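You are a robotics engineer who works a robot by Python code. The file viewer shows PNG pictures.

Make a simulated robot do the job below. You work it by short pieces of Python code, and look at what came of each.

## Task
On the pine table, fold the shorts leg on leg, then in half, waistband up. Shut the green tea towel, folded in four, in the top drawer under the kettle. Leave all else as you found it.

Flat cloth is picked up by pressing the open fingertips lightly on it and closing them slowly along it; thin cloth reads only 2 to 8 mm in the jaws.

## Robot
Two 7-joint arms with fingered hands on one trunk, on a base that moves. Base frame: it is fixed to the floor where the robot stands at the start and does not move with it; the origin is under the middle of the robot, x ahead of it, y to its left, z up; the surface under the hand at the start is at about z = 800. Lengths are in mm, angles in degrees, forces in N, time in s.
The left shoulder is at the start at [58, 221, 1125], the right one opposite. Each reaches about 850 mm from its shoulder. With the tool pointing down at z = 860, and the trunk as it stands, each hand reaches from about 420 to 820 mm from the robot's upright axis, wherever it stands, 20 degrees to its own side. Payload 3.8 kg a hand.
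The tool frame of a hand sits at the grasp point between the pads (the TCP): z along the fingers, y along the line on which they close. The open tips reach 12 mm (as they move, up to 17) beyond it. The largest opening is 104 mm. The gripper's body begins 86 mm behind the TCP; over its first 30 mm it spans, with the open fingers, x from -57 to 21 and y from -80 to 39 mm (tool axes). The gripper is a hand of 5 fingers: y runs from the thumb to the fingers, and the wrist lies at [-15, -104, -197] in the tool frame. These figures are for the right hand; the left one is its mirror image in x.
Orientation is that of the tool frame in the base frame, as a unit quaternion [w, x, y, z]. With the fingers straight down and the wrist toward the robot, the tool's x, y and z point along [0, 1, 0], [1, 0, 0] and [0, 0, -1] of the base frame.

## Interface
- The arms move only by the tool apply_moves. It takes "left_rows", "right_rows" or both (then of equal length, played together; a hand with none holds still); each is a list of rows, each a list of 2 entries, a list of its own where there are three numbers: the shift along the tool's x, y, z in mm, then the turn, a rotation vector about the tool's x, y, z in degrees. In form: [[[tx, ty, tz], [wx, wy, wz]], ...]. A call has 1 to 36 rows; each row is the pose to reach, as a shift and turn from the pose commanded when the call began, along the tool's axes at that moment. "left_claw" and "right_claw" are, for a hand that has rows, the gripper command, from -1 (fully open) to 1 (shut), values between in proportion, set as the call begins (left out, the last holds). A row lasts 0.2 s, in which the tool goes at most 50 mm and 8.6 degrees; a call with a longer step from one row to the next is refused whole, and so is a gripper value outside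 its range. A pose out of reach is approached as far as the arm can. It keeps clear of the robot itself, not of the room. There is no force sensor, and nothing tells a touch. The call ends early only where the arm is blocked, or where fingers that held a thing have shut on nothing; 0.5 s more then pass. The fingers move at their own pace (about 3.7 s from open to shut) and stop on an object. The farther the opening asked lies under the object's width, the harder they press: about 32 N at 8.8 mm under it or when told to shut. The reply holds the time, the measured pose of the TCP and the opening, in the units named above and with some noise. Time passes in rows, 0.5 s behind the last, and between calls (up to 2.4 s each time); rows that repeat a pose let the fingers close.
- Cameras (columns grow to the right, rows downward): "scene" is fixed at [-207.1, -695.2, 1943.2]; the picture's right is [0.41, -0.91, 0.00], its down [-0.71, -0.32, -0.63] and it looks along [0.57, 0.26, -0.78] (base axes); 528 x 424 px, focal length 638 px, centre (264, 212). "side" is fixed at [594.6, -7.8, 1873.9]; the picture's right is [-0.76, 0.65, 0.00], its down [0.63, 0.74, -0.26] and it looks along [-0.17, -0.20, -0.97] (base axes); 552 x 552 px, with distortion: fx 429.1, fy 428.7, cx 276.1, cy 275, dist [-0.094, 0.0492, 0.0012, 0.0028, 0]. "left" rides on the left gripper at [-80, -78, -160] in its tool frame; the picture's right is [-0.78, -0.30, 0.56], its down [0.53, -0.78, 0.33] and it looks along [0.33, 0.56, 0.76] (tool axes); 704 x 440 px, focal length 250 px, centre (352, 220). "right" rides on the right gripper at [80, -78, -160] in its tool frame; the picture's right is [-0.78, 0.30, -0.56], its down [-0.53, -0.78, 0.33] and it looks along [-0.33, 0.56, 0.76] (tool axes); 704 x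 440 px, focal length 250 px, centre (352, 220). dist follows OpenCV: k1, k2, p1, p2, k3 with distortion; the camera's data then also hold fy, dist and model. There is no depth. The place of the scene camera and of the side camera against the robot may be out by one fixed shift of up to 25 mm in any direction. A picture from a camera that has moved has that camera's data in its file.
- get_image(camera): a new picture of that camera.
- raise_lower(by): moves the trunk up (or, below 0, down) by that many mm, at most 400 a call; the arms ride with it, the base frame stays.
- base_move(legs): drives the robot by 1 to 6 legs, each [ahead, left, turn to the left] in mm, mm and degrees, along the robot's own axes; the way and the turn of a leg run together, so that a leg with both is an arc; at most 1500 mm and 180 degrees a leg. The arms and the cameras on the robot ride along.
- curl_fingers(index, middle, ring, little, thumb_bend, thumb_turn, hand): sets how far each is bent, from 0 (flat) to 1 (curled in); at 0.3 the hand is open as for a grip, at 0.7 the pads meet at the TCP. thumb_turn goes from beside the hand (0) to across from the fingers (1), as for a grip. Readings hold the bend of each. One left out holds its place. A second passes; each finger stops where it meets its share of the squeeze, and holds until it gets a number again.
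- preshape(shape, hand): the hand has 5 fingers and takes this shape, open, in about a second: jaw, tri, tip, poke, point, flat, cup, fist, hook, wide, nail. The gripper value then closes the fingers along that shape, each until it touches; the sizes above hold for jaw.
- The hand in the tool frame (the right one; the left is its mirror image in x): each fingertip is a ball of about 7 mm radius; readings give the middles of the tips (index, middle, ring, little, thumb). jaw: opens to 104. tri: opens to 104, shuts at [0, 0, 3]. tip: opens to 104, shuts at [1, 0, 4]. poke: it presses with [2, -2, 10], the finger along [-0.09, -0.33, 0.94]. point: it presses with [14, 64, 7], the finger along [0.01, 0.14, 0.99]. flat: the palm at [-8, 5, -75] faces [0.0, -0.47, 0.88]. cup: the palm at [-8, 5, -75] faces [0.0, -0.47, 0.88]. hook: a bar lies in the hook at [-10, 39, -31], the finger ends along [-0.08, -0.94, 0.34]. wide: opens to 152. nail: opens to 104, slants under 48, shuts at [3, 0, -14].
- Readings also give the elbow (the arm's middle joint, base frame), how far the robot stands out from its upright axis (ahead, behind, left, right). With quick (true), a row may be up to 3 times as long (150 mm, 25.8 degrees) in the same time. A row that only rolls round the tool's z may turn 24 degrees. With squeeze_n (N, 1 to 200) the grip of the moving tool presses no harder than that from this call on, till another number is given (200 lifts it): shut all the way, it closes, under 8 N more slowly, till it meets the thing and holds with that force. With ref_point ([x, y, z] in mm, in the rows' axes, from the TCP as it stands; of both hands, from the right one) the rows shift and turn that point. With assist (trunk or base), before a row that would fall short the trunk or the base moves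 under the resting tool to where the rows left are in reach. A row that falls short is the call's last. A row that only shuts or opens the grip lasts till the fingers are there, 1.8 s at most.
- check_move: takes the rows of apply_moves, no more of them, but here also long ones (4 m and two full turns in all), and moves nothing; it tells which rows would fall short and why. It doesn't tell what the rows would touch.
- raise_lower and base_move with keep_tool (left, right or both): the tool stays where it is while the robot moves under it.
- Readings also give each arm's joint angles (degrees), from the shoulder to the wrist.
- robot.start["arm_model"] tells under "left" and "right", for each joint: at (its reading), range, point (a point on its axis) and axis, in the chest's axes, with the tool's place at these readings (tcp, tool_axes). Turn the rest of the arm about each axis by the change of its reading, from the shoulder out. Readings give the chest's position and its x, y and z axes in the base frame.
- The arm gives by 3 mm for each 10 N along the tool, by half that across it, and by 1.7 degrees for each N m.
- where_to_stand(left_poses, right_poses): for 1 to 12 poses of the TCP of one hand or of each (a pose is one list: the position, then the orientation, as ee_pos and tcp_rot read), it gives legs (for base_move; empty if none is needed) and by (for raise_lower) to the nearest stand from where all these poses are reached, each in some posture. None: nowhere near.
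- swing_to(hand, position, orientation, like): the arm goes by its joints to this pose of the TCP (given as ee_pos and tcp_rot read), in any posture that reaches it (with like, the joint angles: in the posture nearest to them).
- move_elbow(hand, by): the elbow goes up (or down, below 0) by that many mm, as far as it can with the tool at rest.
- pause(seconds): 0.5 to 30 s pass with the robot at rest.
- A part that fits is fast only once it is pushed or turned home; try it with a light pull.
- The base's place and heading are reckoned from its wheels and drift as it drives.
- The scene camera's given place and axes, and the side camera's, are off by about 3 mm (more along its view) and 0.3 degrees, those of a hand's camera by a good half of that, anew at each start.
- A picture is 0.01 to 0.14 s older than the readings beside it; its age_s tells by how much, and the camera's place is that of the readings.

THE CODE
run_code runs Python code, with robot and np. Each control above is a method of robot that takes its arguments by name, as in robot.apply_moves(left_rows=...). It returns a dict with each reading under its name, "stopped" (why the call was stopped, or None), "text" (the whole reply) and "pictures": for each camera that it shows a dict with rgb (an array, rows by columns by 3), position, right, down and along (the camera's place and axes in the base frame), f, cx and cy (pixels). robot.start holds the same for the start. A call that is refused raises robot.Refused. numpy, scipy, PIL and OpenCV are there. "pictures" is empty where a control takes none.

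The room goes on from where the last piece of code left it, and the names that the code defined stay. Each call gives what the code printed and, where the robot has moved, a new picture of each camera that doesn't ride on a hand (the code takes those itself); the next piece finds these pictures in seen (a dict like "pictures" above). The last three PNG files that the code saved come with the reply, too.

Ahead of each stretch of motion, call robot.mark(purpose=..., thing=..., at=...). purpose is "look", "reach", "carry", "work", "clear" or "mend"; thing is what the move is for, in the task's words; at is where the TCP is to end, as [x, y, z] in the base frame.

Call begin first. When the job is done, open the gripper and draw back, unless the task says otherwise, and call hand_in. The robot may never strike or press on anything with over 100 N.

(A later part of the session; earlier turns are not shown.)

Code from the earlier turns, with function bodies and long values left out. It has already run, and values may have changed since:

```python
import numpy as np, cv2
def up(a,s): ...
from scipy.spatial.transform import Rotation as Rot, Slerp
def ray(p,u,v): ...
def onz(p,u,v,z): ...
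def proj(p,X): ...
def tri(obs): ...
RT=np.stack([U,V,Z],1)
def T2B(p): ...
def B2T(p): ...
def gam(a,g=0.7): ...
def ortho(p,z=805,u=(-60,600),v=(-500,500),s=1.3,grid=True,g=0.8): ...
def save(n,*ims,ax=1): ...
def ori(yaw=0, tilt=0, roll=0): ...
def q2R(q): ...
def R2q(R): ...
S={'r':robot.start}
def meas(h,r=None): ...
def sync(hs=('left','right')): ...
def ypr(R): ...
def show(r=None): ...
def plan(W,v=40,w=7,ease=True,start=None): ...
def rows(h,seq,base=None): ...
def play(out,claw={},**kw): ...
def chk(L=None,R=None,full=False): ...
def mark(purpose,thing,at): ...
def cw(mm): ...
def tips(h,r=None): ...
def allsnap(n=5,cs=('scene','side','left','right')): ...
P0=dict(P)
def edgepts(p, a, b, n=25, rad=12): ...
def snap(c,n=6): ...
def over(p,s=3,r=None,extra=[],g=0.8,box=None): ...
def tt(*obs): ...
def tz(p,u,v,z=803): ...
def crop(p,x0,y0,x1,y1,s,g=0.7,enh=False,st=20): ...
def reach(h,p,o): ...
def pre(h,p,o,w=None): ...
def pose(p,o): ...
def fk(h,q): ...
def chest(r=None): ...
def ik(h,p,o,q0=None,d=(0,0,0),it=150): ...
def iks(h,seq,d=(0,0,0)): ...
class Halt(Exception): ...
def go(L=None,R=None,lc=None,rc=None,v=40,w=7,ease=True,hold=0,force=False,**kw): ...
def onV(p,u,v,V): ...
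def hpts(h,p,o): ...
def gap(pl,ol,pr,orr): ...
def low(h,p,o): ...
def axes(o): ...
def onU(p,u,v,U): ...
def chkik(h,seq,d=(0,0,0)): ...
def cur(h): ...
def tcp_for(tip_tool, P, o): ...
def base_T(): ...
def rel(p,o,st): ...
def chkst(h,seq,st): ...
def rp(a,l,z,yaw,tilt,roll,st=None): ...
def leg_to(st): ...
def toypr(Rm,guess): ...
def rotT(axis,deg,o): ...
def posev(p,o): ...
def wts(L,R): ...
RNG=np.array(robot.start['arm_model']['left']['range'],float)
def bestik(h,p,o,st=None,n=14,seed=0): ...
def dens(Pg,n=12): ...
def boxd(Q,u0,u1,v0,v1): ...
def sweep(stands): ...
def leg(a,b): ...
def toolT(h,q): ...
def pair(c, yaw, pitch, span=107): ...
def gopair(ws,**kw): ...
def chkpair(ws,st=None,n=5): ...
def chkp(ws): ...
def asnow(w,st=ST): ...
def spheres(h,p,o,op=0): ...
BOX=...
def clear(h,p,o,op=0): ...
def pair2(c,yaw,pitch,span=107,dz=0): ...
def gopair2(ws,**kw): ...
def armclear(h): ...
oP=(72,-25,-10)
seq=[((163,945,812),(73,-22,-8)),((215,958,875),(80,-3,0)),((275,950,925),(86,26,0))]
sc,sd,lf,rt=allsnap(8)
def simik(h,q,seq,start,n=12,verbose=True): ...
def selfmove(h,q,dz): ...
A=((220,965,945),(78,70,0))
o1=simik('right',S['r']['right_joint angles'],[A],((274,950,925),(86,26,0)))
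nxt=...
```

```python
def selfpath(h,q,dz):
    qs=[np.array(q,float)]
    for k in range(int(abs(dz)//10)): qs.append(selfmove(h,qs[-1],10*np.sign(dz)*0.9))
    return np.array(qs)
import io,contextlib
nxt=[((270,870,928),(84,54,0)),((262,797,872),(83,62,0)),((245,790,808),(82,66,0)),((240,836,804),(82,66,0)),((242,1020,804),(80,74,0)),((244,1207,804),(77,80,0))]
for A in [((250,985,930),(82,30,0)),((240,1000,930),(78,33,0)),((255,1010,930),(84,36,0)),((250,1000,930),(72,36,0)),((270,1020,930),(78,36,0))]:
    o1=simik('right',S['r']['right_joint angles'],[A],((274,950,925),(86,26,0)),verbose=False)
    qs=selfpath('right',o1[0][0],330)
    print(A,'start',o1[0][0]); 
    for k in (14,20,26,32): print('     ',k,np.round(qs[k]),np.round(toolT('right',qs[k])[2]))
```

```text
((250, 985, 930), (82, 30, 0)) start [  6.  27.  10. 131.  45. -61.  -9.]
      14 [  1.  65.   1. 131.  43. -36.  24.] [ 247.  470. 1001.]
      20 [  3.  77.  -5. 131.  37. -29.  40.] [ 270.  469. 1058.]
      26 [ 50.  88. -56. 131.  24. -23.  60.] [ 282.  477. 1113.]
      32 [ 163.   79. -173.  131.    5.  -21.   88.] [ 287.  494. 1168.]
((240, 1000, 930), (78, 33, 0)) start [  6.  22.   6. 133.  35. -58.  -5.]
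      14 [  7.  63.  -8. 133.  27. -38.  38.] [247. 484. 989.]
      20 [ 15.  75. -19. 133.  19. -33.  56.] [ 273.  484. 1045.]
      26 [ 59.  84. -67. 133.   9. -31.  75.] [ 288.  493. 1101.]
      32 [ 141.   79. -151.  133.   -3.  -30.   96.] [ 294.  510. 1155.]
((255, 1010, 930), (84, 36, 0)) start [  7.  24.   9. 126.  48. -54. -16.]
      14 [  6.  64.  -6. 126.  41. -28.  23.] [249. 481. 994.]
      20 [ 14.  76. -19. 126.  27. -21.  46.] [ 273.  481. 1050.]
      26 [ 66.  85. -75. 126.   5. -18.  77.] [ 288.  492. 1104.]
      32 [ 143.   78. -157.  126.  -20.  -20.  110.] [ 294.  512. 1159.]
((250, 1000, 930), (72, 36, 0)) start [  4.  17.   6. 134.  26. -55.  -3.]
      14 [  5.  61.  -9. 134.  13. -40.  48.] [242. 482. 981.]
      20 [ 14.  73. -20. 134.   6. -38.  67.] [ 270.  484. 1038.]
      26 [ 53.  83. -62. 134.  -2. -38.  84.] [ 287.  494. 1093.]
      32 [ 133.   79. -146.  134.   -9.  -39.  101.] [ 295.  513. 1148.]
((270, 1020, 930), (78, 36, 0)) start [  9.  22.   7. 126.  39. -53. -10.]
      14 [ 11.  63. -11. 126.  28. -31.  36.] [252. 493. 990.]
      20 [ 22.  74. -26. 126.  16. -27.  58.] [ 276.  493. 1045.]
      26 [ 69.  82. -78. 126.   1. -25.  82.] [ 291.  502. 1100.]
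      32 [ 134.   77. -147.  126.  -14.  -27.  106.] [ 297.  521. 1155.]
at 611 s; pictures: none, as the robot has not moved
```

```python
def rate(h,q,seq,start):
    fine=[]; p0,o0=np.array(start[0],float),np.array(start[1],float)
    for p1,o1 in seq:
        for s in (0.33,0.66,1): fine.append((tuple(p0+(np.array(p1)-p0)*s),tuple(o0+(np.array(o1)-o0)*s)))
        p0,o0=np.array(p1,float),np.array(o1,float)
    out=simik(h,q,fine,start,n=4,verbose=False)
    Q=np.array([a for a,b in out]); E=np.array([b for a,b in out])
    lim=RNG.copy(); lim[1,0]=2
    m=np.minimum(Q-lim[:,0],lim[:,1]-Q).min(0)
    tb=min(np.linalg.norm([max(0,10-e[0]),max(0,e[1]-451),max(0,e[2]-800)]) for e in E)
    return np.round(m).astype(int).tolist(),round(tb),Q[3*4-1].astype(int).tolist(),Q[-1].astype(int).tolist(),E[-1]
for A in [((255,1005,930),(82,36,0)),((265,1000,930),(76,38,0))]:
    o1=simik('right',S['r']['right_joint angles'],[A],((274,950,925),(86,26,0)),verbose=False)
    qs=selfpath('right',o1[0][0],300)
    for k in (14,20,25,30):
      for yw in (80,68):
        nxt=[((275,872,928),(yw,52,0)),((270,797,872),(yw,60,0)),((250,790,808),(yw,66,0)),((240,836,804),(yw,68,0)),((242,1020,804),(yw,74,0)),((244,1207,804),(min(yw,77),80,0))]
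        print(A[0],k,yw,rate('right',qs[k],nxt,A))
```

```text
(255, 1005, 930) 14 80 ([0, 5, 107, 9, 128, 64, 145], 92, [-42, 43, 6, 111, 24, 47, 10], [37, 7, -26, 45, 14, 49, 5], array([115., 718., 882.]))
(255, 1005, 930) 14 68 ([10, -4, 118, 2, 137, 69, 143], 66, [-40, 21, 10, 115, 10, 38, 12], [32, -2, -10, 48, 3, 46, -1], array([ 70., 725., 871.]))
(255, 1005, 930) 20 80 ([11, -2, 109, 9, 155, 67, 114], 72, [-38, 26, 14, 111, -3, 44, 31], [34, 0, -9, 45, -9, 48, 14], array([ 87., 726., 876.]))
(255, 1005, 930) 20 68 ([16, -12, 118, 2, 143, 68, 113], 75, [-37, 8, 17, 115, -15, 39, 32], [32, -10, 6, 48, -20, 47, 8], array([ 43., 738., 874.]))
(255, 1005, 930) 25 80 ([92, 18, 54, 9, 55, 33, 3], 208, [29, 84, -90, 111, -107, -78, 161], [54, 20, -81, 45, -105, -62, 169], array([181., 733., 931.]))
(255, 1005, 930) 25 68 ([87, 16, 57, 2, 66, 28, 16], 196, [24, 81, -87, 115, -96, -84, 148], [53, 18, -79, 48, -96, -64, 156], array([172., 735., 924.]))
(255, 1005, 930) 30 80 ([-45, -42, -26, 9, 125, 62, 78], 73, [148, 172, -157, 111, -33, 50, 54], [215, 189, -168, 45, -36, 51, 24], array([ 57., 744., 879.]))
(255, 1005, 930) 30 68 ([-44, -52, -16, 2, 113, 64, 77], 132, [150, 190, -153, 115, -44, 47, 55], [214, 198, -155, 48, -44, 51, 16], array([ 18., 759., 885.]))
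(265, 1000, 930) 14 80 ([6, 2, 108, 8, 144, 66, 132], 83, [-40, 34, 10, 111, 10, 45, 21], [35, 4, -17, 45, 2, 48, 10], array([101., 721., 878.]))
(265, 1000, 930) 14 68 ([13, -8, 118, 2, 150, 69, 131], 65, [-39, 15, 13, 115, -2, 38, 22], [32, -6, -2, 48, -8, 46, 3], array([ 57., 731., 872.]))
(265, 1000, 930) 20 80 ([14, -5, 110, 8, 145, 66, 104], 67, [-36, 20, 17, 111, -13, 45, 39], [34, -3, -2, 45, -19, 49, 18], array([ 76., 731., 876.]))
(265, 1000, 930) 20 68 ([18, -15, 117, 2, 134, 67, 103], 89, [-35, 3, 19, 115, -24, 40, 40], [32, -13, 12, 48, -28, 48, 11], array([ 34., 744., 877.]))
(265, 1000, 930) 25 80 ([77, 17, 69, 8, 49, 33, 2], 185, [14, 83, -75, 111, -108, -77, 161], [50, 19, -71, 45, -115, -59, 170], array([173., 726., 920.]))
(265, 1000, 930) 25 68 ([73, 15, 72, 2, 59, 29, 15], 172, [10, 80, -73, 115, -98, -81, 148], [49, 17, -70, 48, -105, -61, 157], array([163., 728., 913.]))
(265, 1000, 930) 30 80 ([-45, -44, -22, 8, 118, 60, 72], 78, [150, 176, -154, 111, -39, 52, 59], [215, 191, -164, 45, -42, 53, 25], array([ 51., 748., 881.]))
(265, 1000, 930) 30 68 ([-45, -54, -13, 2, 101, 63, 69], 134, [152, 194, -150, 115, -49, 50, 58], [215, 200, -152, 48, -48, 52, 18], array([ 15., 763., 887.]))
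at 611 s; pictures: none, as the robot has not moved
```

```python
A=((255,1005,932),(82,36,0))
mark('reach','top drawer',(240,836,804))
r=go(None,[A],v=25)
r=robot.preshape(shape='jaw',hand='right'); S['r']=r
show()
ez=B2T(np.array(S['r']['right_elbow']))[2]
r=robot.move_elbow(hand='right',by=float(round(1097-ez))); S['r']=r
show()
for yw in (76,70):
    nxt=[((285,875,928),(yw+4,54,0)),((272,797,872),(yw,61,0)),((250,790,808),(yw,66,0)),((240,836,804),(yw,68,0)),((242,1020,804),(yw,74,0)),((244,1207,804),(yw,80,0))]
    print(yw,rate('right',S['r']['right_joint angles'],nxt,A))
sc,sd,lf,rt=allsnap(4)
save('b',rt['rgb'],lf['rgb'],ax=0)
```

```text
t 613.2 stopped None base [420.8, 507.6, 35.1] chest [434.8, 515.0, 1134.6]
  left [ -76.3 1072.3  932.4] [-2.8 38.1 -0.2] cmd [ -75. 1072.  932.] w 44.9 J [43.4, 82.8, -53.3, 131.7, 141.6, -14.8, -71.7] elb [-589. 1007. 1089.]
  right [ 253.8 1005.   933. ] [82.  35.9 -0.2] cmd [ 255. 1005.  932.] w 95.8 J [6.3, 23.9, 9.1, 128.7, 44.9, -53.9, -12.8] elb [127. 546. 862.]
t 615.7 stopped None base [420.8, 507.6, 35.1] chest [434.5, 514.9, 1135.5]
  left [ -76.1 1072.2  932.3] [-2.8 38.1 -0.2] cmd [ -75. 1072.  932.] w 44.9 J [43.3, 82.7, -53.3, 131.6, 141.6, -14.8, -71.9] elb [-589. 1007. 1089.]
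  right [ 253.9 1005.1  933. ] [82.  35.9 -0.2] cmd [ 255. 1005.  932.] w 103.0 J [31.2, 83.5, -38.6, 128.7, 9.2, -21.8, 70.2] elb [ 282.  483. 1090.]
76 ([80, 17, 66, 11, 54, 32, 4], 188, [16, 82, -78, 112, -104, -79, 157], [51, 19, -74, 45, -110, -60, 168], array([174., 729., 923.]))
70 ([77, 16, 67, 8, 59, 29, 13], 181, [14, 81, -77, 115, -99, -81, 150], [50, 18, -73, 47, -105, -61, 159], array([167., 729., 918.]))
at 616 s; pictures: scene, side, b.png
```

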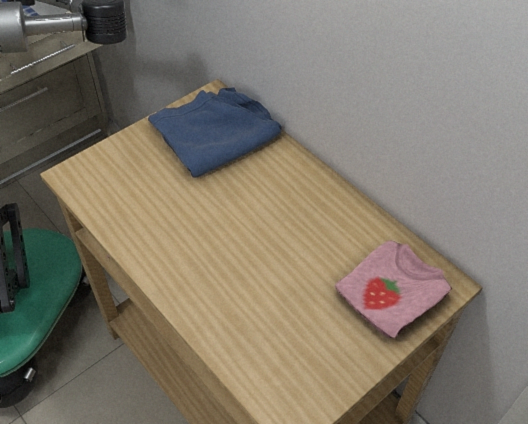

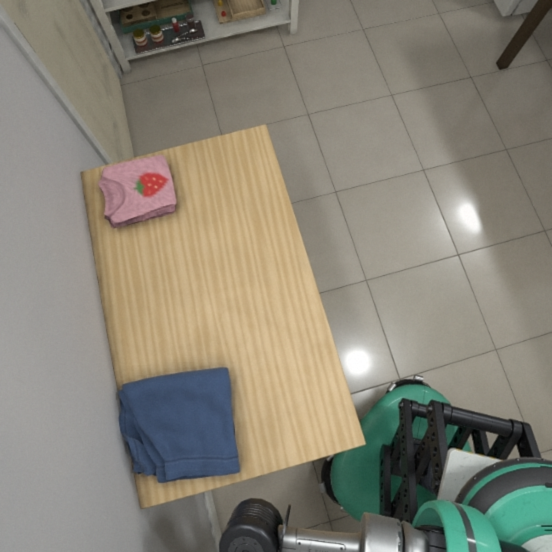

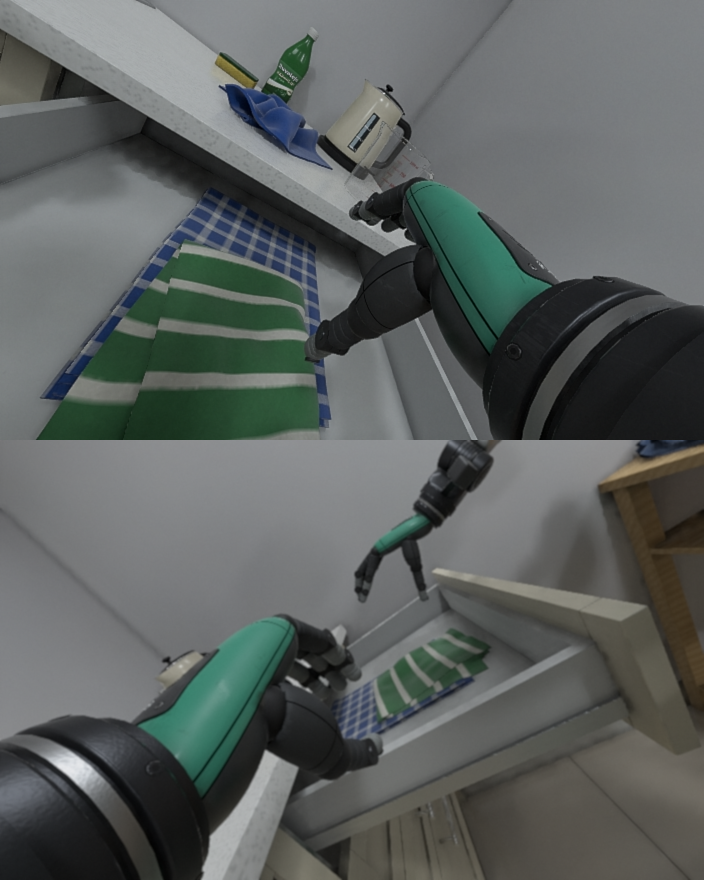

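```python
seq=[((272,940,945),(79,46,0)),((285,872,933),(76,54,0)),((272,795,872),(72,61,0)),((250,785,806),(72,67,0))]
print(rate('right',S['r']['right_joint angles'],seq+[((240,836,804),(72,68,0)),((244,1207,804),(72,80,0))],A))
for p,o_ in seq: print(p,clear('right',p,o_,70))
mark('reach','top drawer',(250,785,806))
r=go(None,seq,rc=cw(40),v=28)
show()
sc,sd,lf,rt=allsnap(6); rtK=rt
save('b',rt['rgb'],lf['rgb'],ax=0)
```

```text
([82, 17, 62, 8, 60, 28, 10], 200, [16, 87, -85, 114, -102, -87, 157], [51, 19, -76, 47, -104, -62, 162], array([172., 730., 923.]))
(272, 940, 945) {'front': (37, 'th')}
(285, 872, 933) {'front': (15, 'th')}
(272, 795, 872) {'bar': (42, 'th')}
(250, 785, 806) {'bar': (38, 'ring')}
t 618.9 stopped None base [420.8, 507.6, 35.1] chest [434.5, 515.0, 1134.2]
  left [ -76.4 1072.3  932.6] [-2.8 38.1 -0.2] cmd [ -75. 1072.  932.] w 44.9 J [42.7, 82.8, -52.4, 131.7, 141.1, -14.8, -71.3] elb [-589. 1007. 1088.]
  right [248.  785.2 806.5] [72.4 67.  -0.3] cmd [250. 785. 806.] w 38.8 J [20.6, 87.6, -89.8, 114.6, -102.3, -87.0, 156.0] elb [ 268.  455. 1087.]
at 619 s; pictures: scene, side, b.png
```

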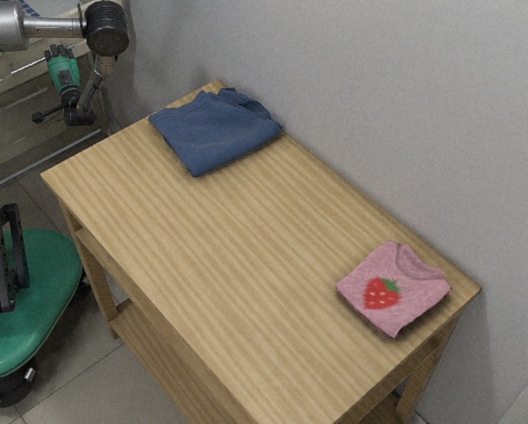

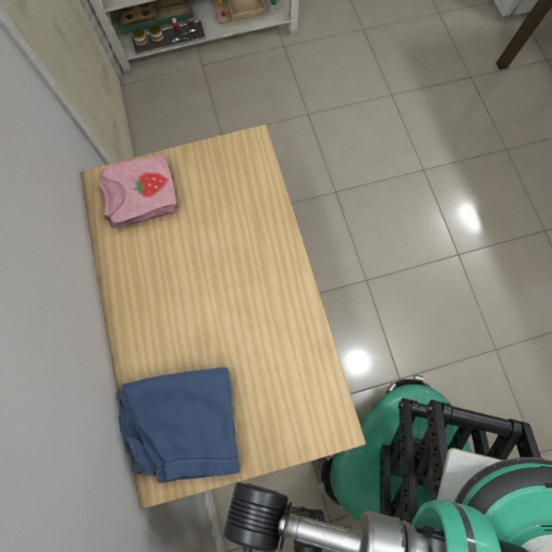

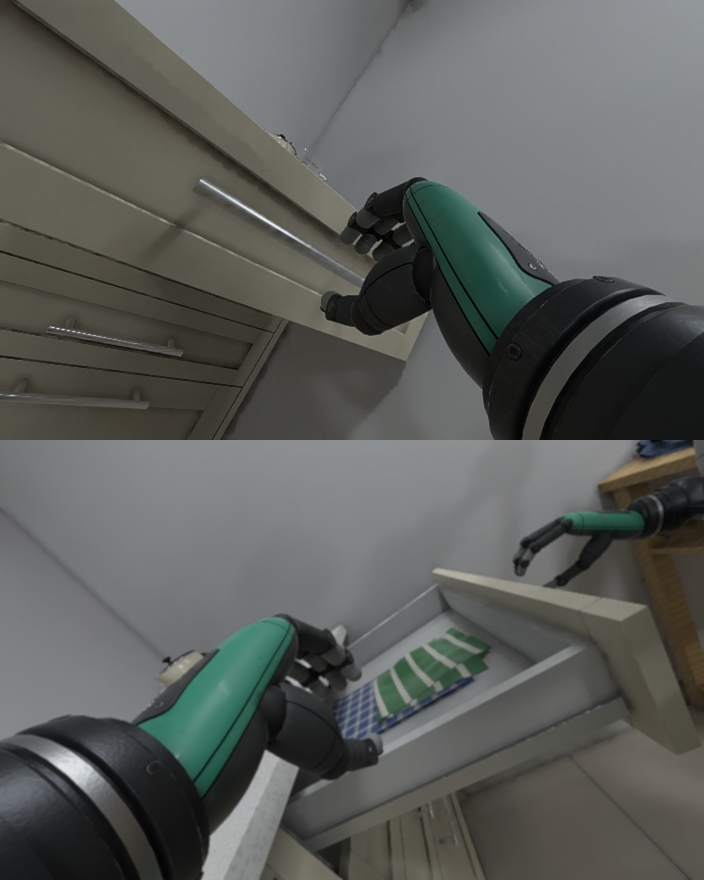

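```python
print('bar L',onV(rt,197,186,830),'bar mid',onV(rt,300,244,828),'h2 L',onV(rt,47,328,1201),'h2 R',onV(rt,183,353,1197))
mark('reach','top drawer',(236,833,804))
r=go(None,[((236,833,804),(73,70,0))],v=18)
r=go(None,[(None,)],rc=1,ease=False)
show()
sc,sd,lf,rt=allsnap(3); im0=crop(rt,200,130,480,380,3)
save('a',im0)
```

```text
bar L [140.16667339 830.         801.68009591] bar mid [226.88862566 828.         804.58553532] h2 L [ 141.25817656 1201.          506.35382862] h2 R [ 344.46445819 1197.          514.31428272]
t 622.6 stopped None base [420.8, 507.7, 35.1] chest [435.6, 515.4, 1134.4]
  left [ -75.8 1072.7  932.3] [-2.9 38.  -0.1] cmd [ -75. 1072.  932.] w 44.9 J [42.7, 82.8, -52.4, 131.7, 141.1, -14.8, -71.2] elb [-589. 1007. 1088.]
  right [235.3 834.6 802. ] [73.8 70.  -0.9] cmd [236. 833. 804.] w 1.4 J [23.1, 80.4, -86.9, 112.2, -102.0, -83.5, 152.6] elb [ 268.  469. 1053.]
at 623 s; pictures: scene, side, a.png
```

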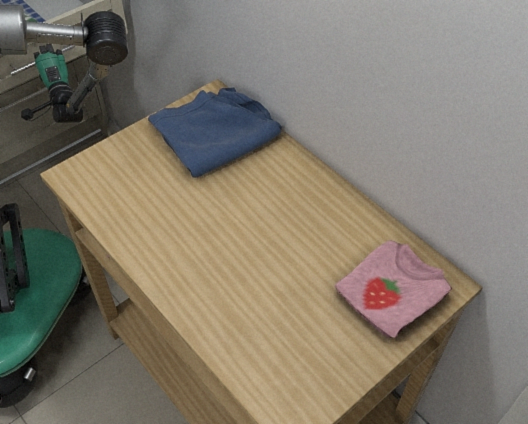

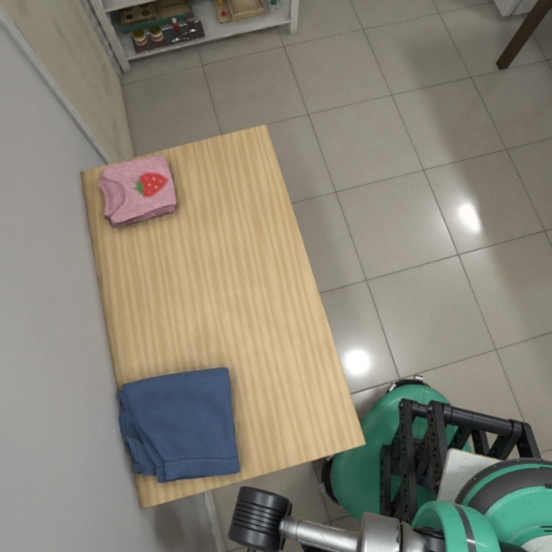

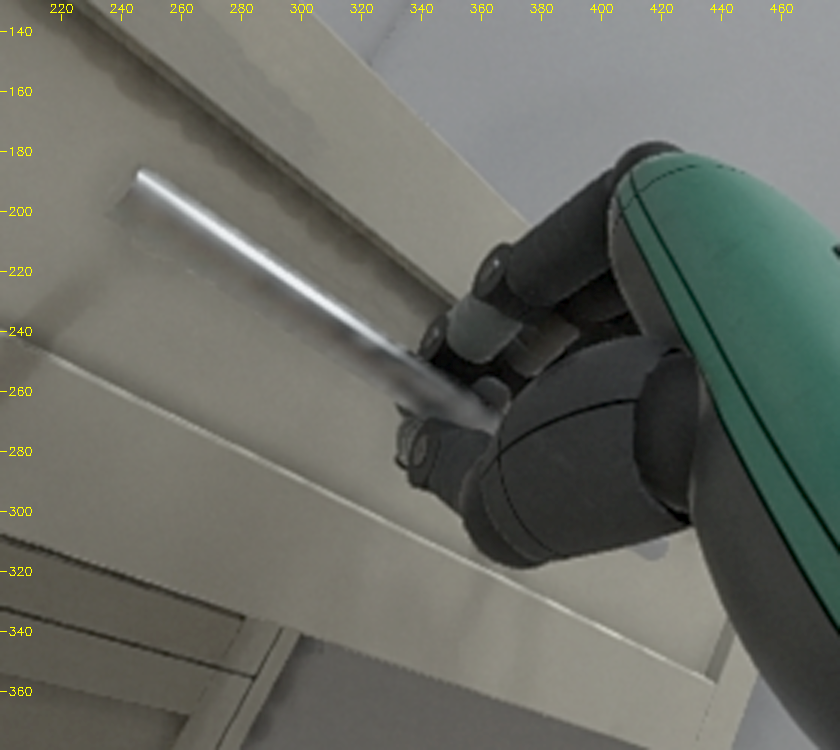

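```python
oD=rotT((1,0,0),5,(73.3,70,-0.3)); print(oD)
print(rate('right',S['r']['right_joint angles'],[((238,950,803),(73,71,0)),((240,1050,803),(72,73,1)),((241,1150,803),oD),((242,1208,803),oD)],((236,833,804),(73,70,0))))
mark('work','top drawer',(242,1205,803))
r=go(None,[((242,1192,803),oD)],v=24)
show()
sc,sd,lf,rt=allsnap(6)
save('b',rt['rgb'],lf['rgb'],ax=0)
```

```text
(np.float64(68.1), np.float64(74.7), np.float64(5.2))
([92, 22, 62, 33, 64, 36, 15], 199, [53, 24, -78, 56, -97, -56, 157], [53, 24, -78, 56, -97, -56, 157], array([194., 717., 930.]))
t 626.3 stopped None base [420.9, 507.7, 35.1] chest [435.9, 516.0, 1134.5]
  left [ -75.8 1073.2  931.8] [-2.8 38.  -0.3] cmd [ -75. 1072.  932.] w 44.9 J [42.7, 82.8, -52.4, 131.7, 141.1, -14.8, -71.3] elb [-589. 1007. 1088.]
  right [ 241.4 1193.9  801.7] [70.5 74.6  2.5] cmd [ 242. 1192.  803.] w 0.0 J [51.5, 27.2, -78.3, 60.7, -95.5, -56.6, 154.7] elb [202. 703. 930.]
at 626 s; pictures: scene, side, b.png
```

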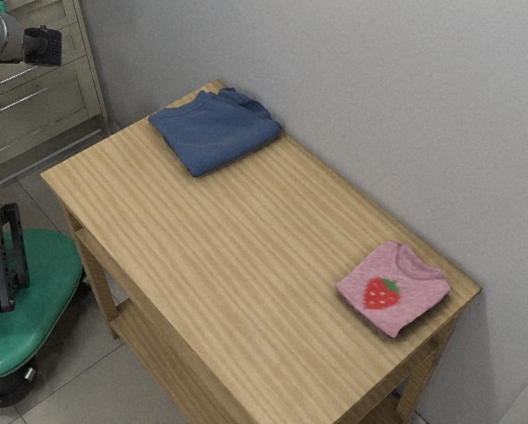

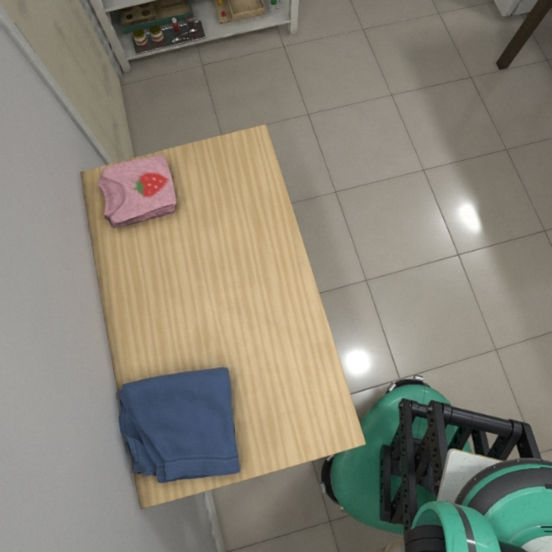

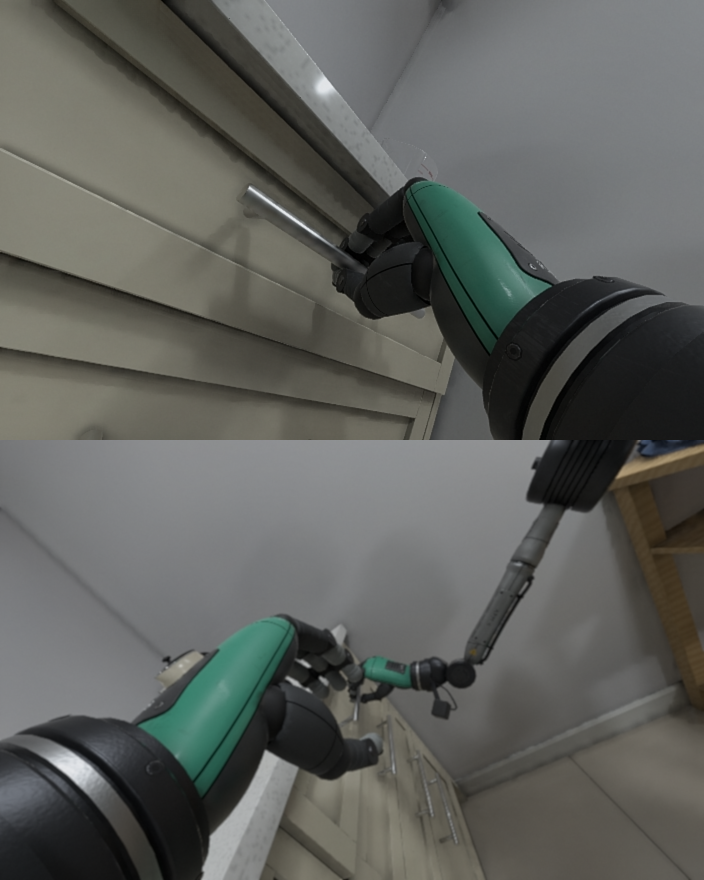

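```python
mark('work','top drawer',(242,1206,803))
r=go(None,[((242,1206.5,803),oD)],v=4)
show()
sc,sd,lf,rt=allsnap(6)
save('b',rt['rgb'])
save('a',crop(lf,270,260,420,440,5,g=0.6),crop(rt,340,300,490,440,6.43,g=0.6))
```

```text
t 627.5 stopped None base [420.7, 507.5, 35.1] chest [435.2, 515.2, 1134.3]
  left [ -75.7 1072.5  932. ] [-2.8 38.  -0.3] cmd [ -75. 1072.  932.] w 44.9 J [42.6, 82.8, -52.4, 131.7, 141.1, -14.8, -71.3] elb [-589. 1007. 1088.]
  right [ 241.6 1206.   801.5] [71.  75.   1.6] cmd [ 242.  1206.5  803. ] w 0.0 J [52.7, 24.0, -78.6, 56.0, -96.2, -56.7, 156.2] elb [193. 716. 930.]
at 628 s; pictures: scene, side, b.png, a.png
```

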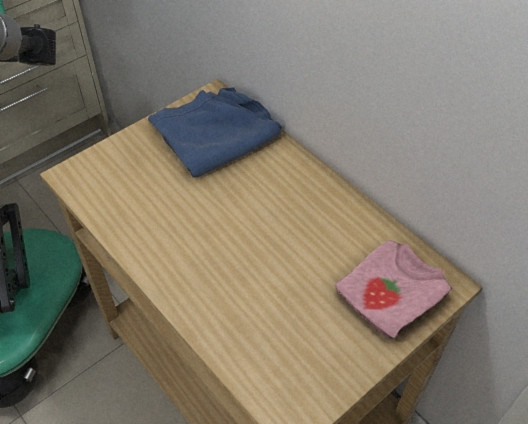

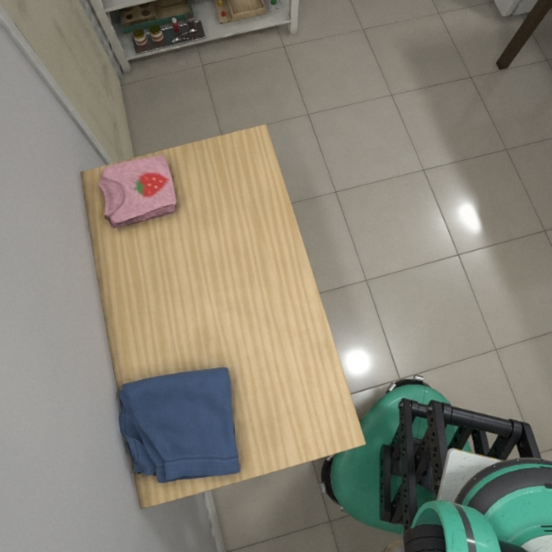

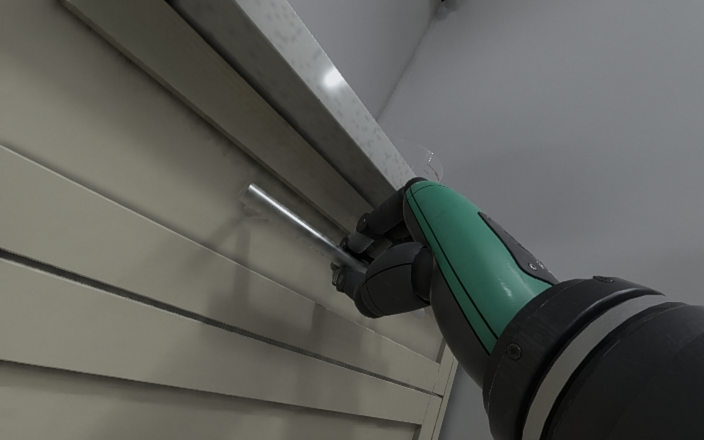

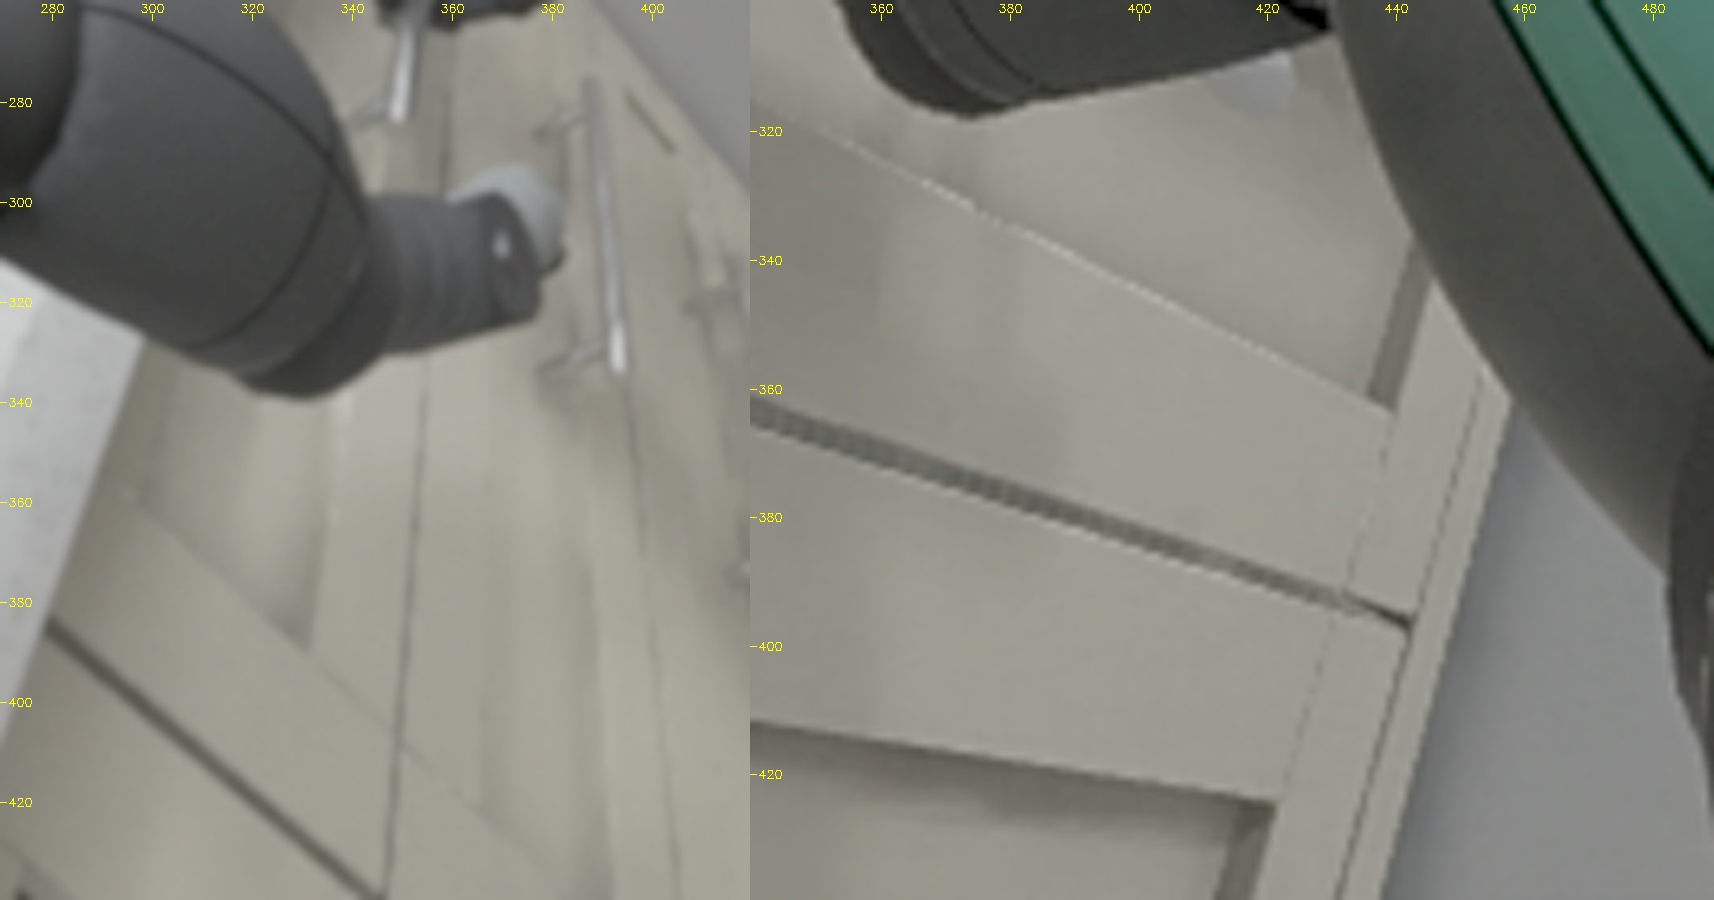

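```python
mark('clear','top drawer',(235,1040,830))
r=go(None,[((242,1205,803),oD)],rc=cw(42),ease=False,hold=4)
show()
r=go(None,[((241,1130,803),oD),((235,1040,825),(68,68,3))],v=26)
r=go([(None,)],[(None,)],lc=-1,rc=-1,ease=False) if False else r
show()
sc,sd,lf,rt=allsnap(8)
save('b',rt['rgb'],lf['rgb'],ax=0)
save('a',ortho(sd,810,u=(200,620),v=(80,500),s=2.2))
save('c',crop(sc,130,70,300,190,6))
```

```text
t 629.0 stopped None base [420.8, 507.6, 35.1] chest [434.8, 515.3, 1134.3]
  left [ -76.1 1072.1  932.1] [-2.8 38.1 -0.2] cmd [ -75. 1072.  932.] w 44.9 J [42.6, 82.8, -52.4, 131.7, 141.1, -14.8, -71.3] elb [-589. 1007. 1088.]
  right [ 241.6 1205.   803.8] [68.7 74.7  4.4] cmd [ 242. 1205.  803.] w 39.5 J [52.7, 24.6, -78.5, 57.0, -95.9, -56.2, 156.5] elb [195. 714. 931.]
t 631.1 stopped None base [420.8, 507.6, 35.1] chest [434.8, 515.3, 1134.6]
  left [ -76.1 1072.2  932.1] [-2.8 38.  -0.3] cmd [ -75. 1072.  932.] w 44.9 J [42.6, 82.7, -52.4, 131.6, 141.2, -14.8, -71.4] elb [-589. 1007. 1088.]
  right [ 233.9 1040.   825.9] [68.1 68.   2.9] cmd [ 235. 1040.  825.] w 41.0 J [38.6, 57.7, -76.2, 103.9, -83.6, -59.3, 137.6] elb [261. 558. 975.]
at 631 s; pictures: scene, side, b.png, a.png, c.png
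```

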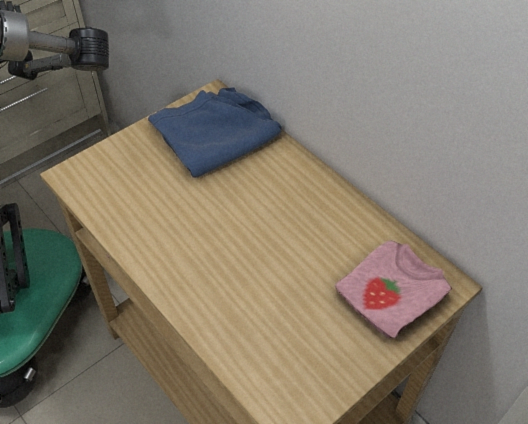

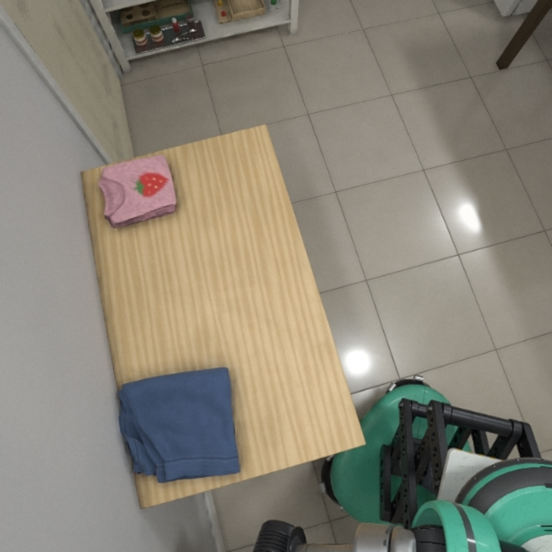

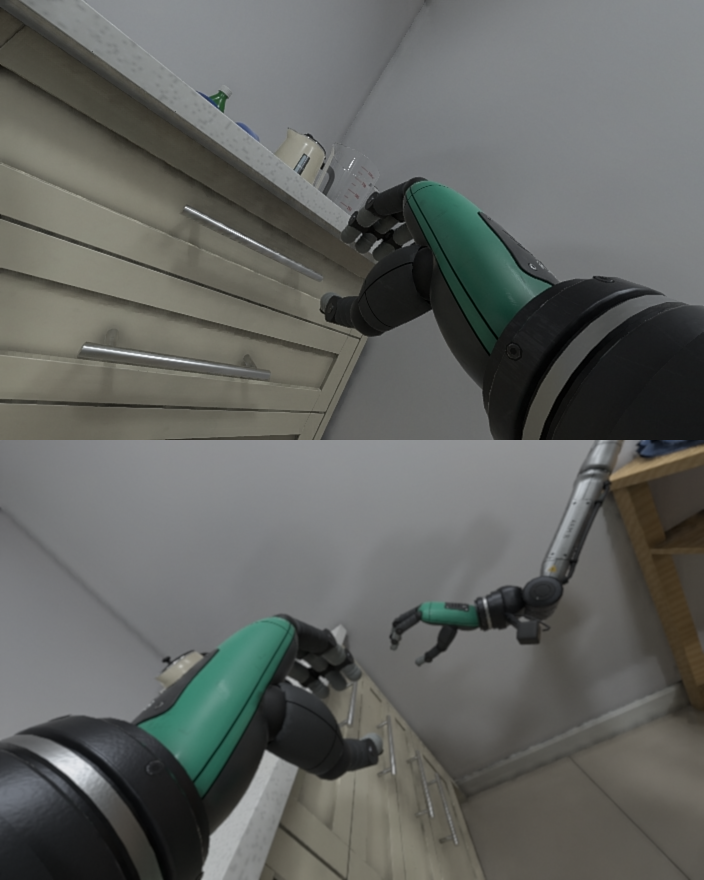

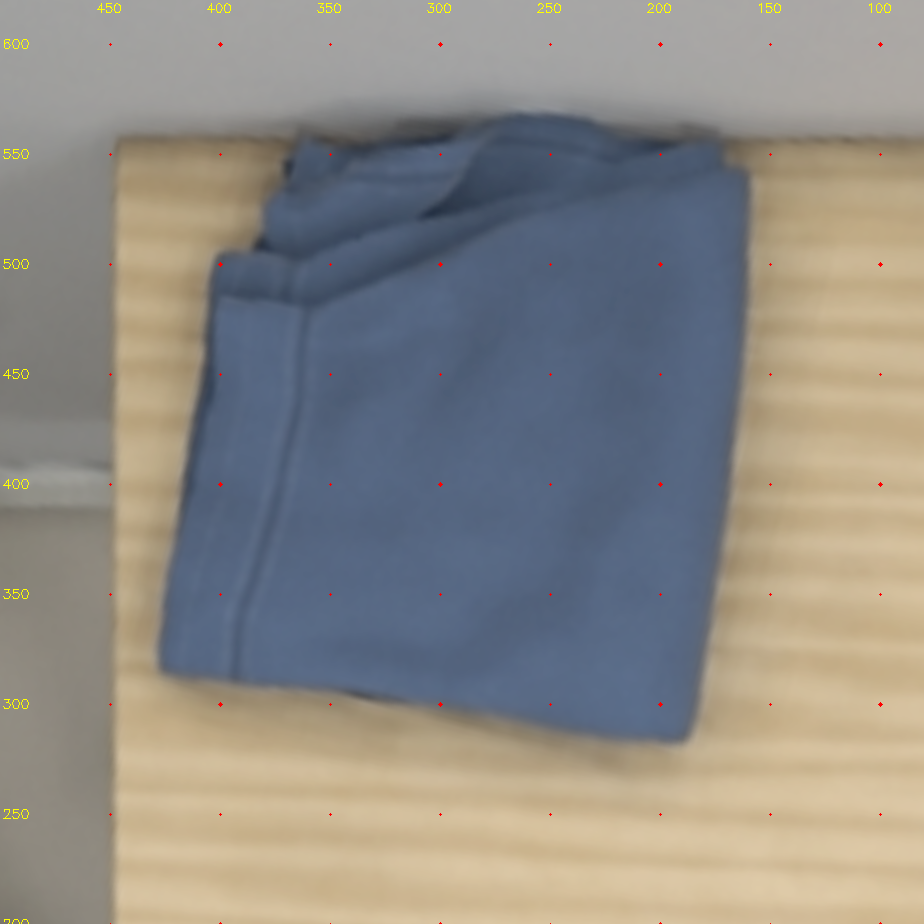

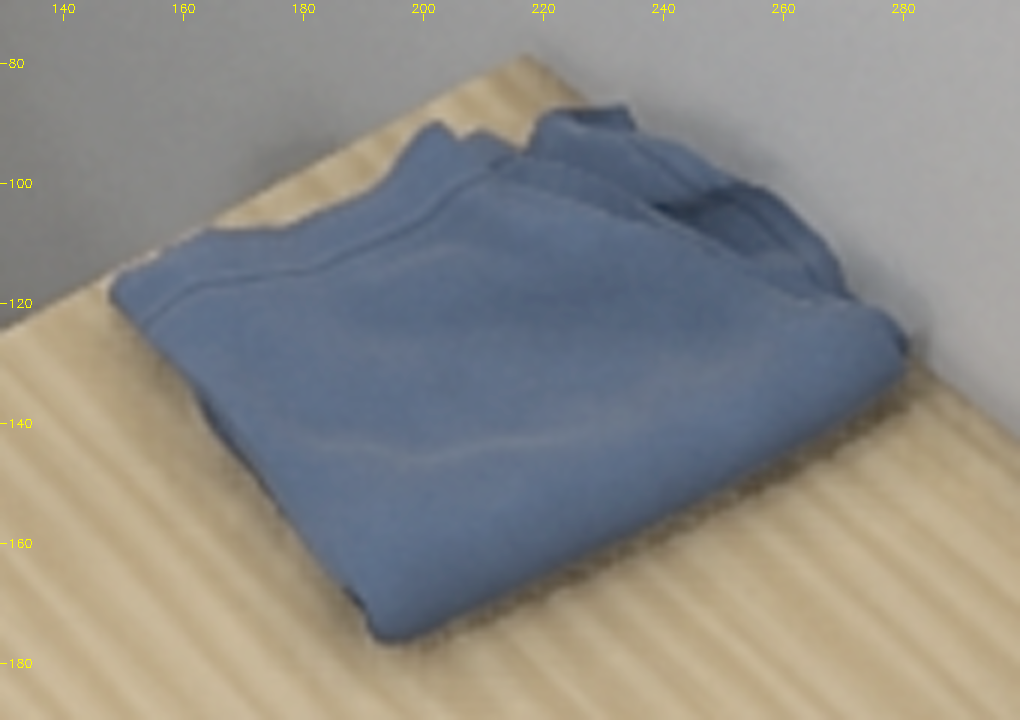

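```python
mark('clear','top drawer',(234,1040,826))
r=go([(None,)],[(None,)],lc=-1,rc=-1,ease=False)
show()
sc,sd,lf,rt=allsnap(8)
print('h1 L',tt((rt,183,209),(lf,349.5,284)),'h2 L',tt((rt,80,350),(lf,393.5,334)))
save('b',rt['rgb'],lf['rgb'],ax=0)
save('a',P0['side']['rgb'],sd['rgb'])
```

```text
t 632.7 stopped None base [420.8, 507.6, 35.1] chest [434.7, 515.1, 1134.7]
  left [ -76.2 1072.2  932.4] [-2.8 38.1 -0.2] cmd [ -75. 1072.  932.] w 97.2 J [42.6, 82.7, -52.4, 131.6, 141.1, -14.8, -71.4] elb [-589. 1007. 1088.]
  right [ 233.8 1040.   825.7] [68.1 68.   2.9] cmd [ 235. 1040.  825.] w 103.0 J [38.6, 57.6, -76.2, 103.7, -83.7, -59.3, 137.7] elb [261. 558. 975.]
h1 L (array([ 147.8, 1206.4,  802.7]), [1.5, 1.5]) h2 L (array([ 149.4, 1209.7,  652.1]), [2.5, 2.5])
at 638 s; pictures: scene, side, b.png, a.png
```

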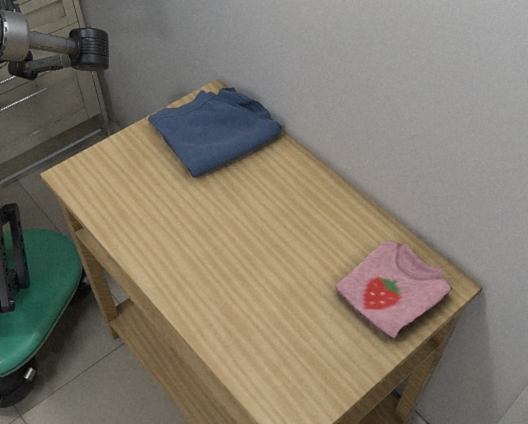

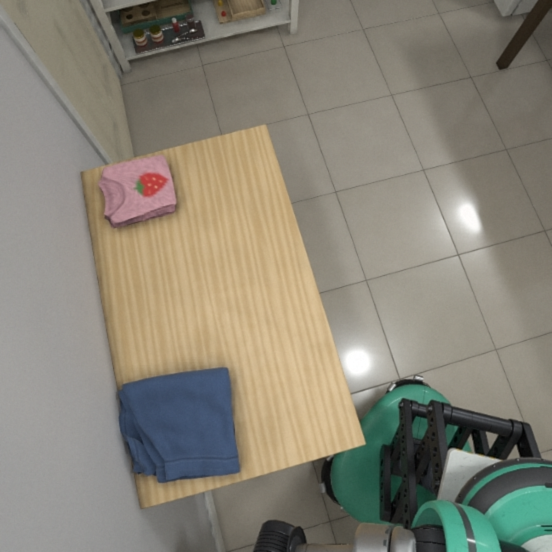

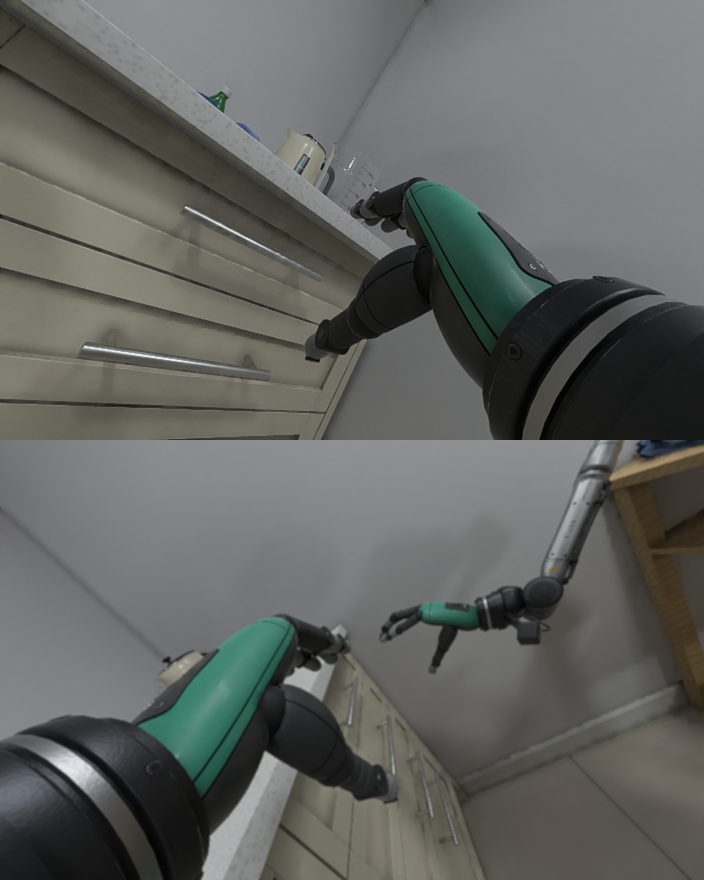

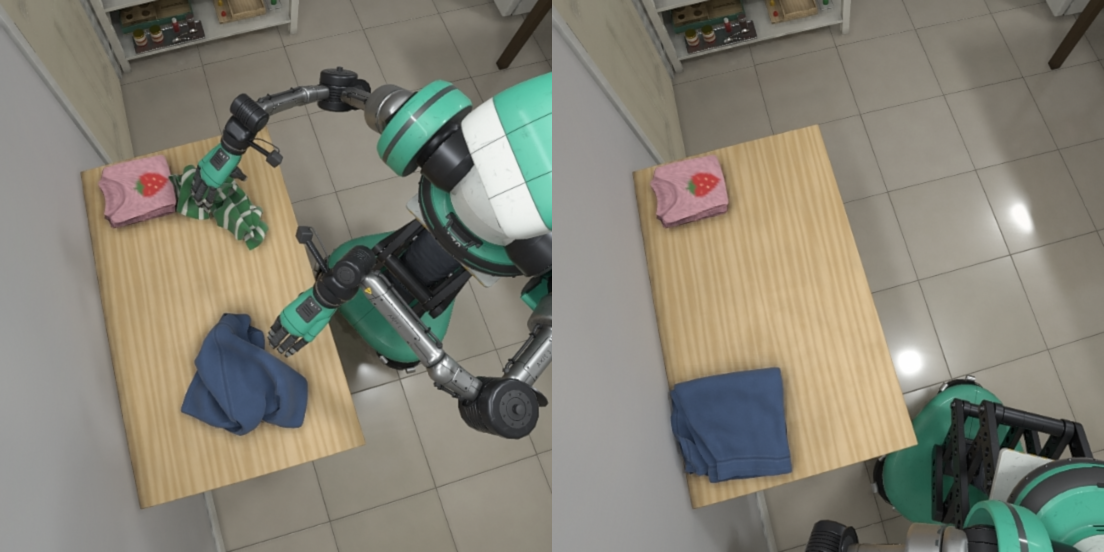

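Request:
hand_in()

```text
Handed in.
```

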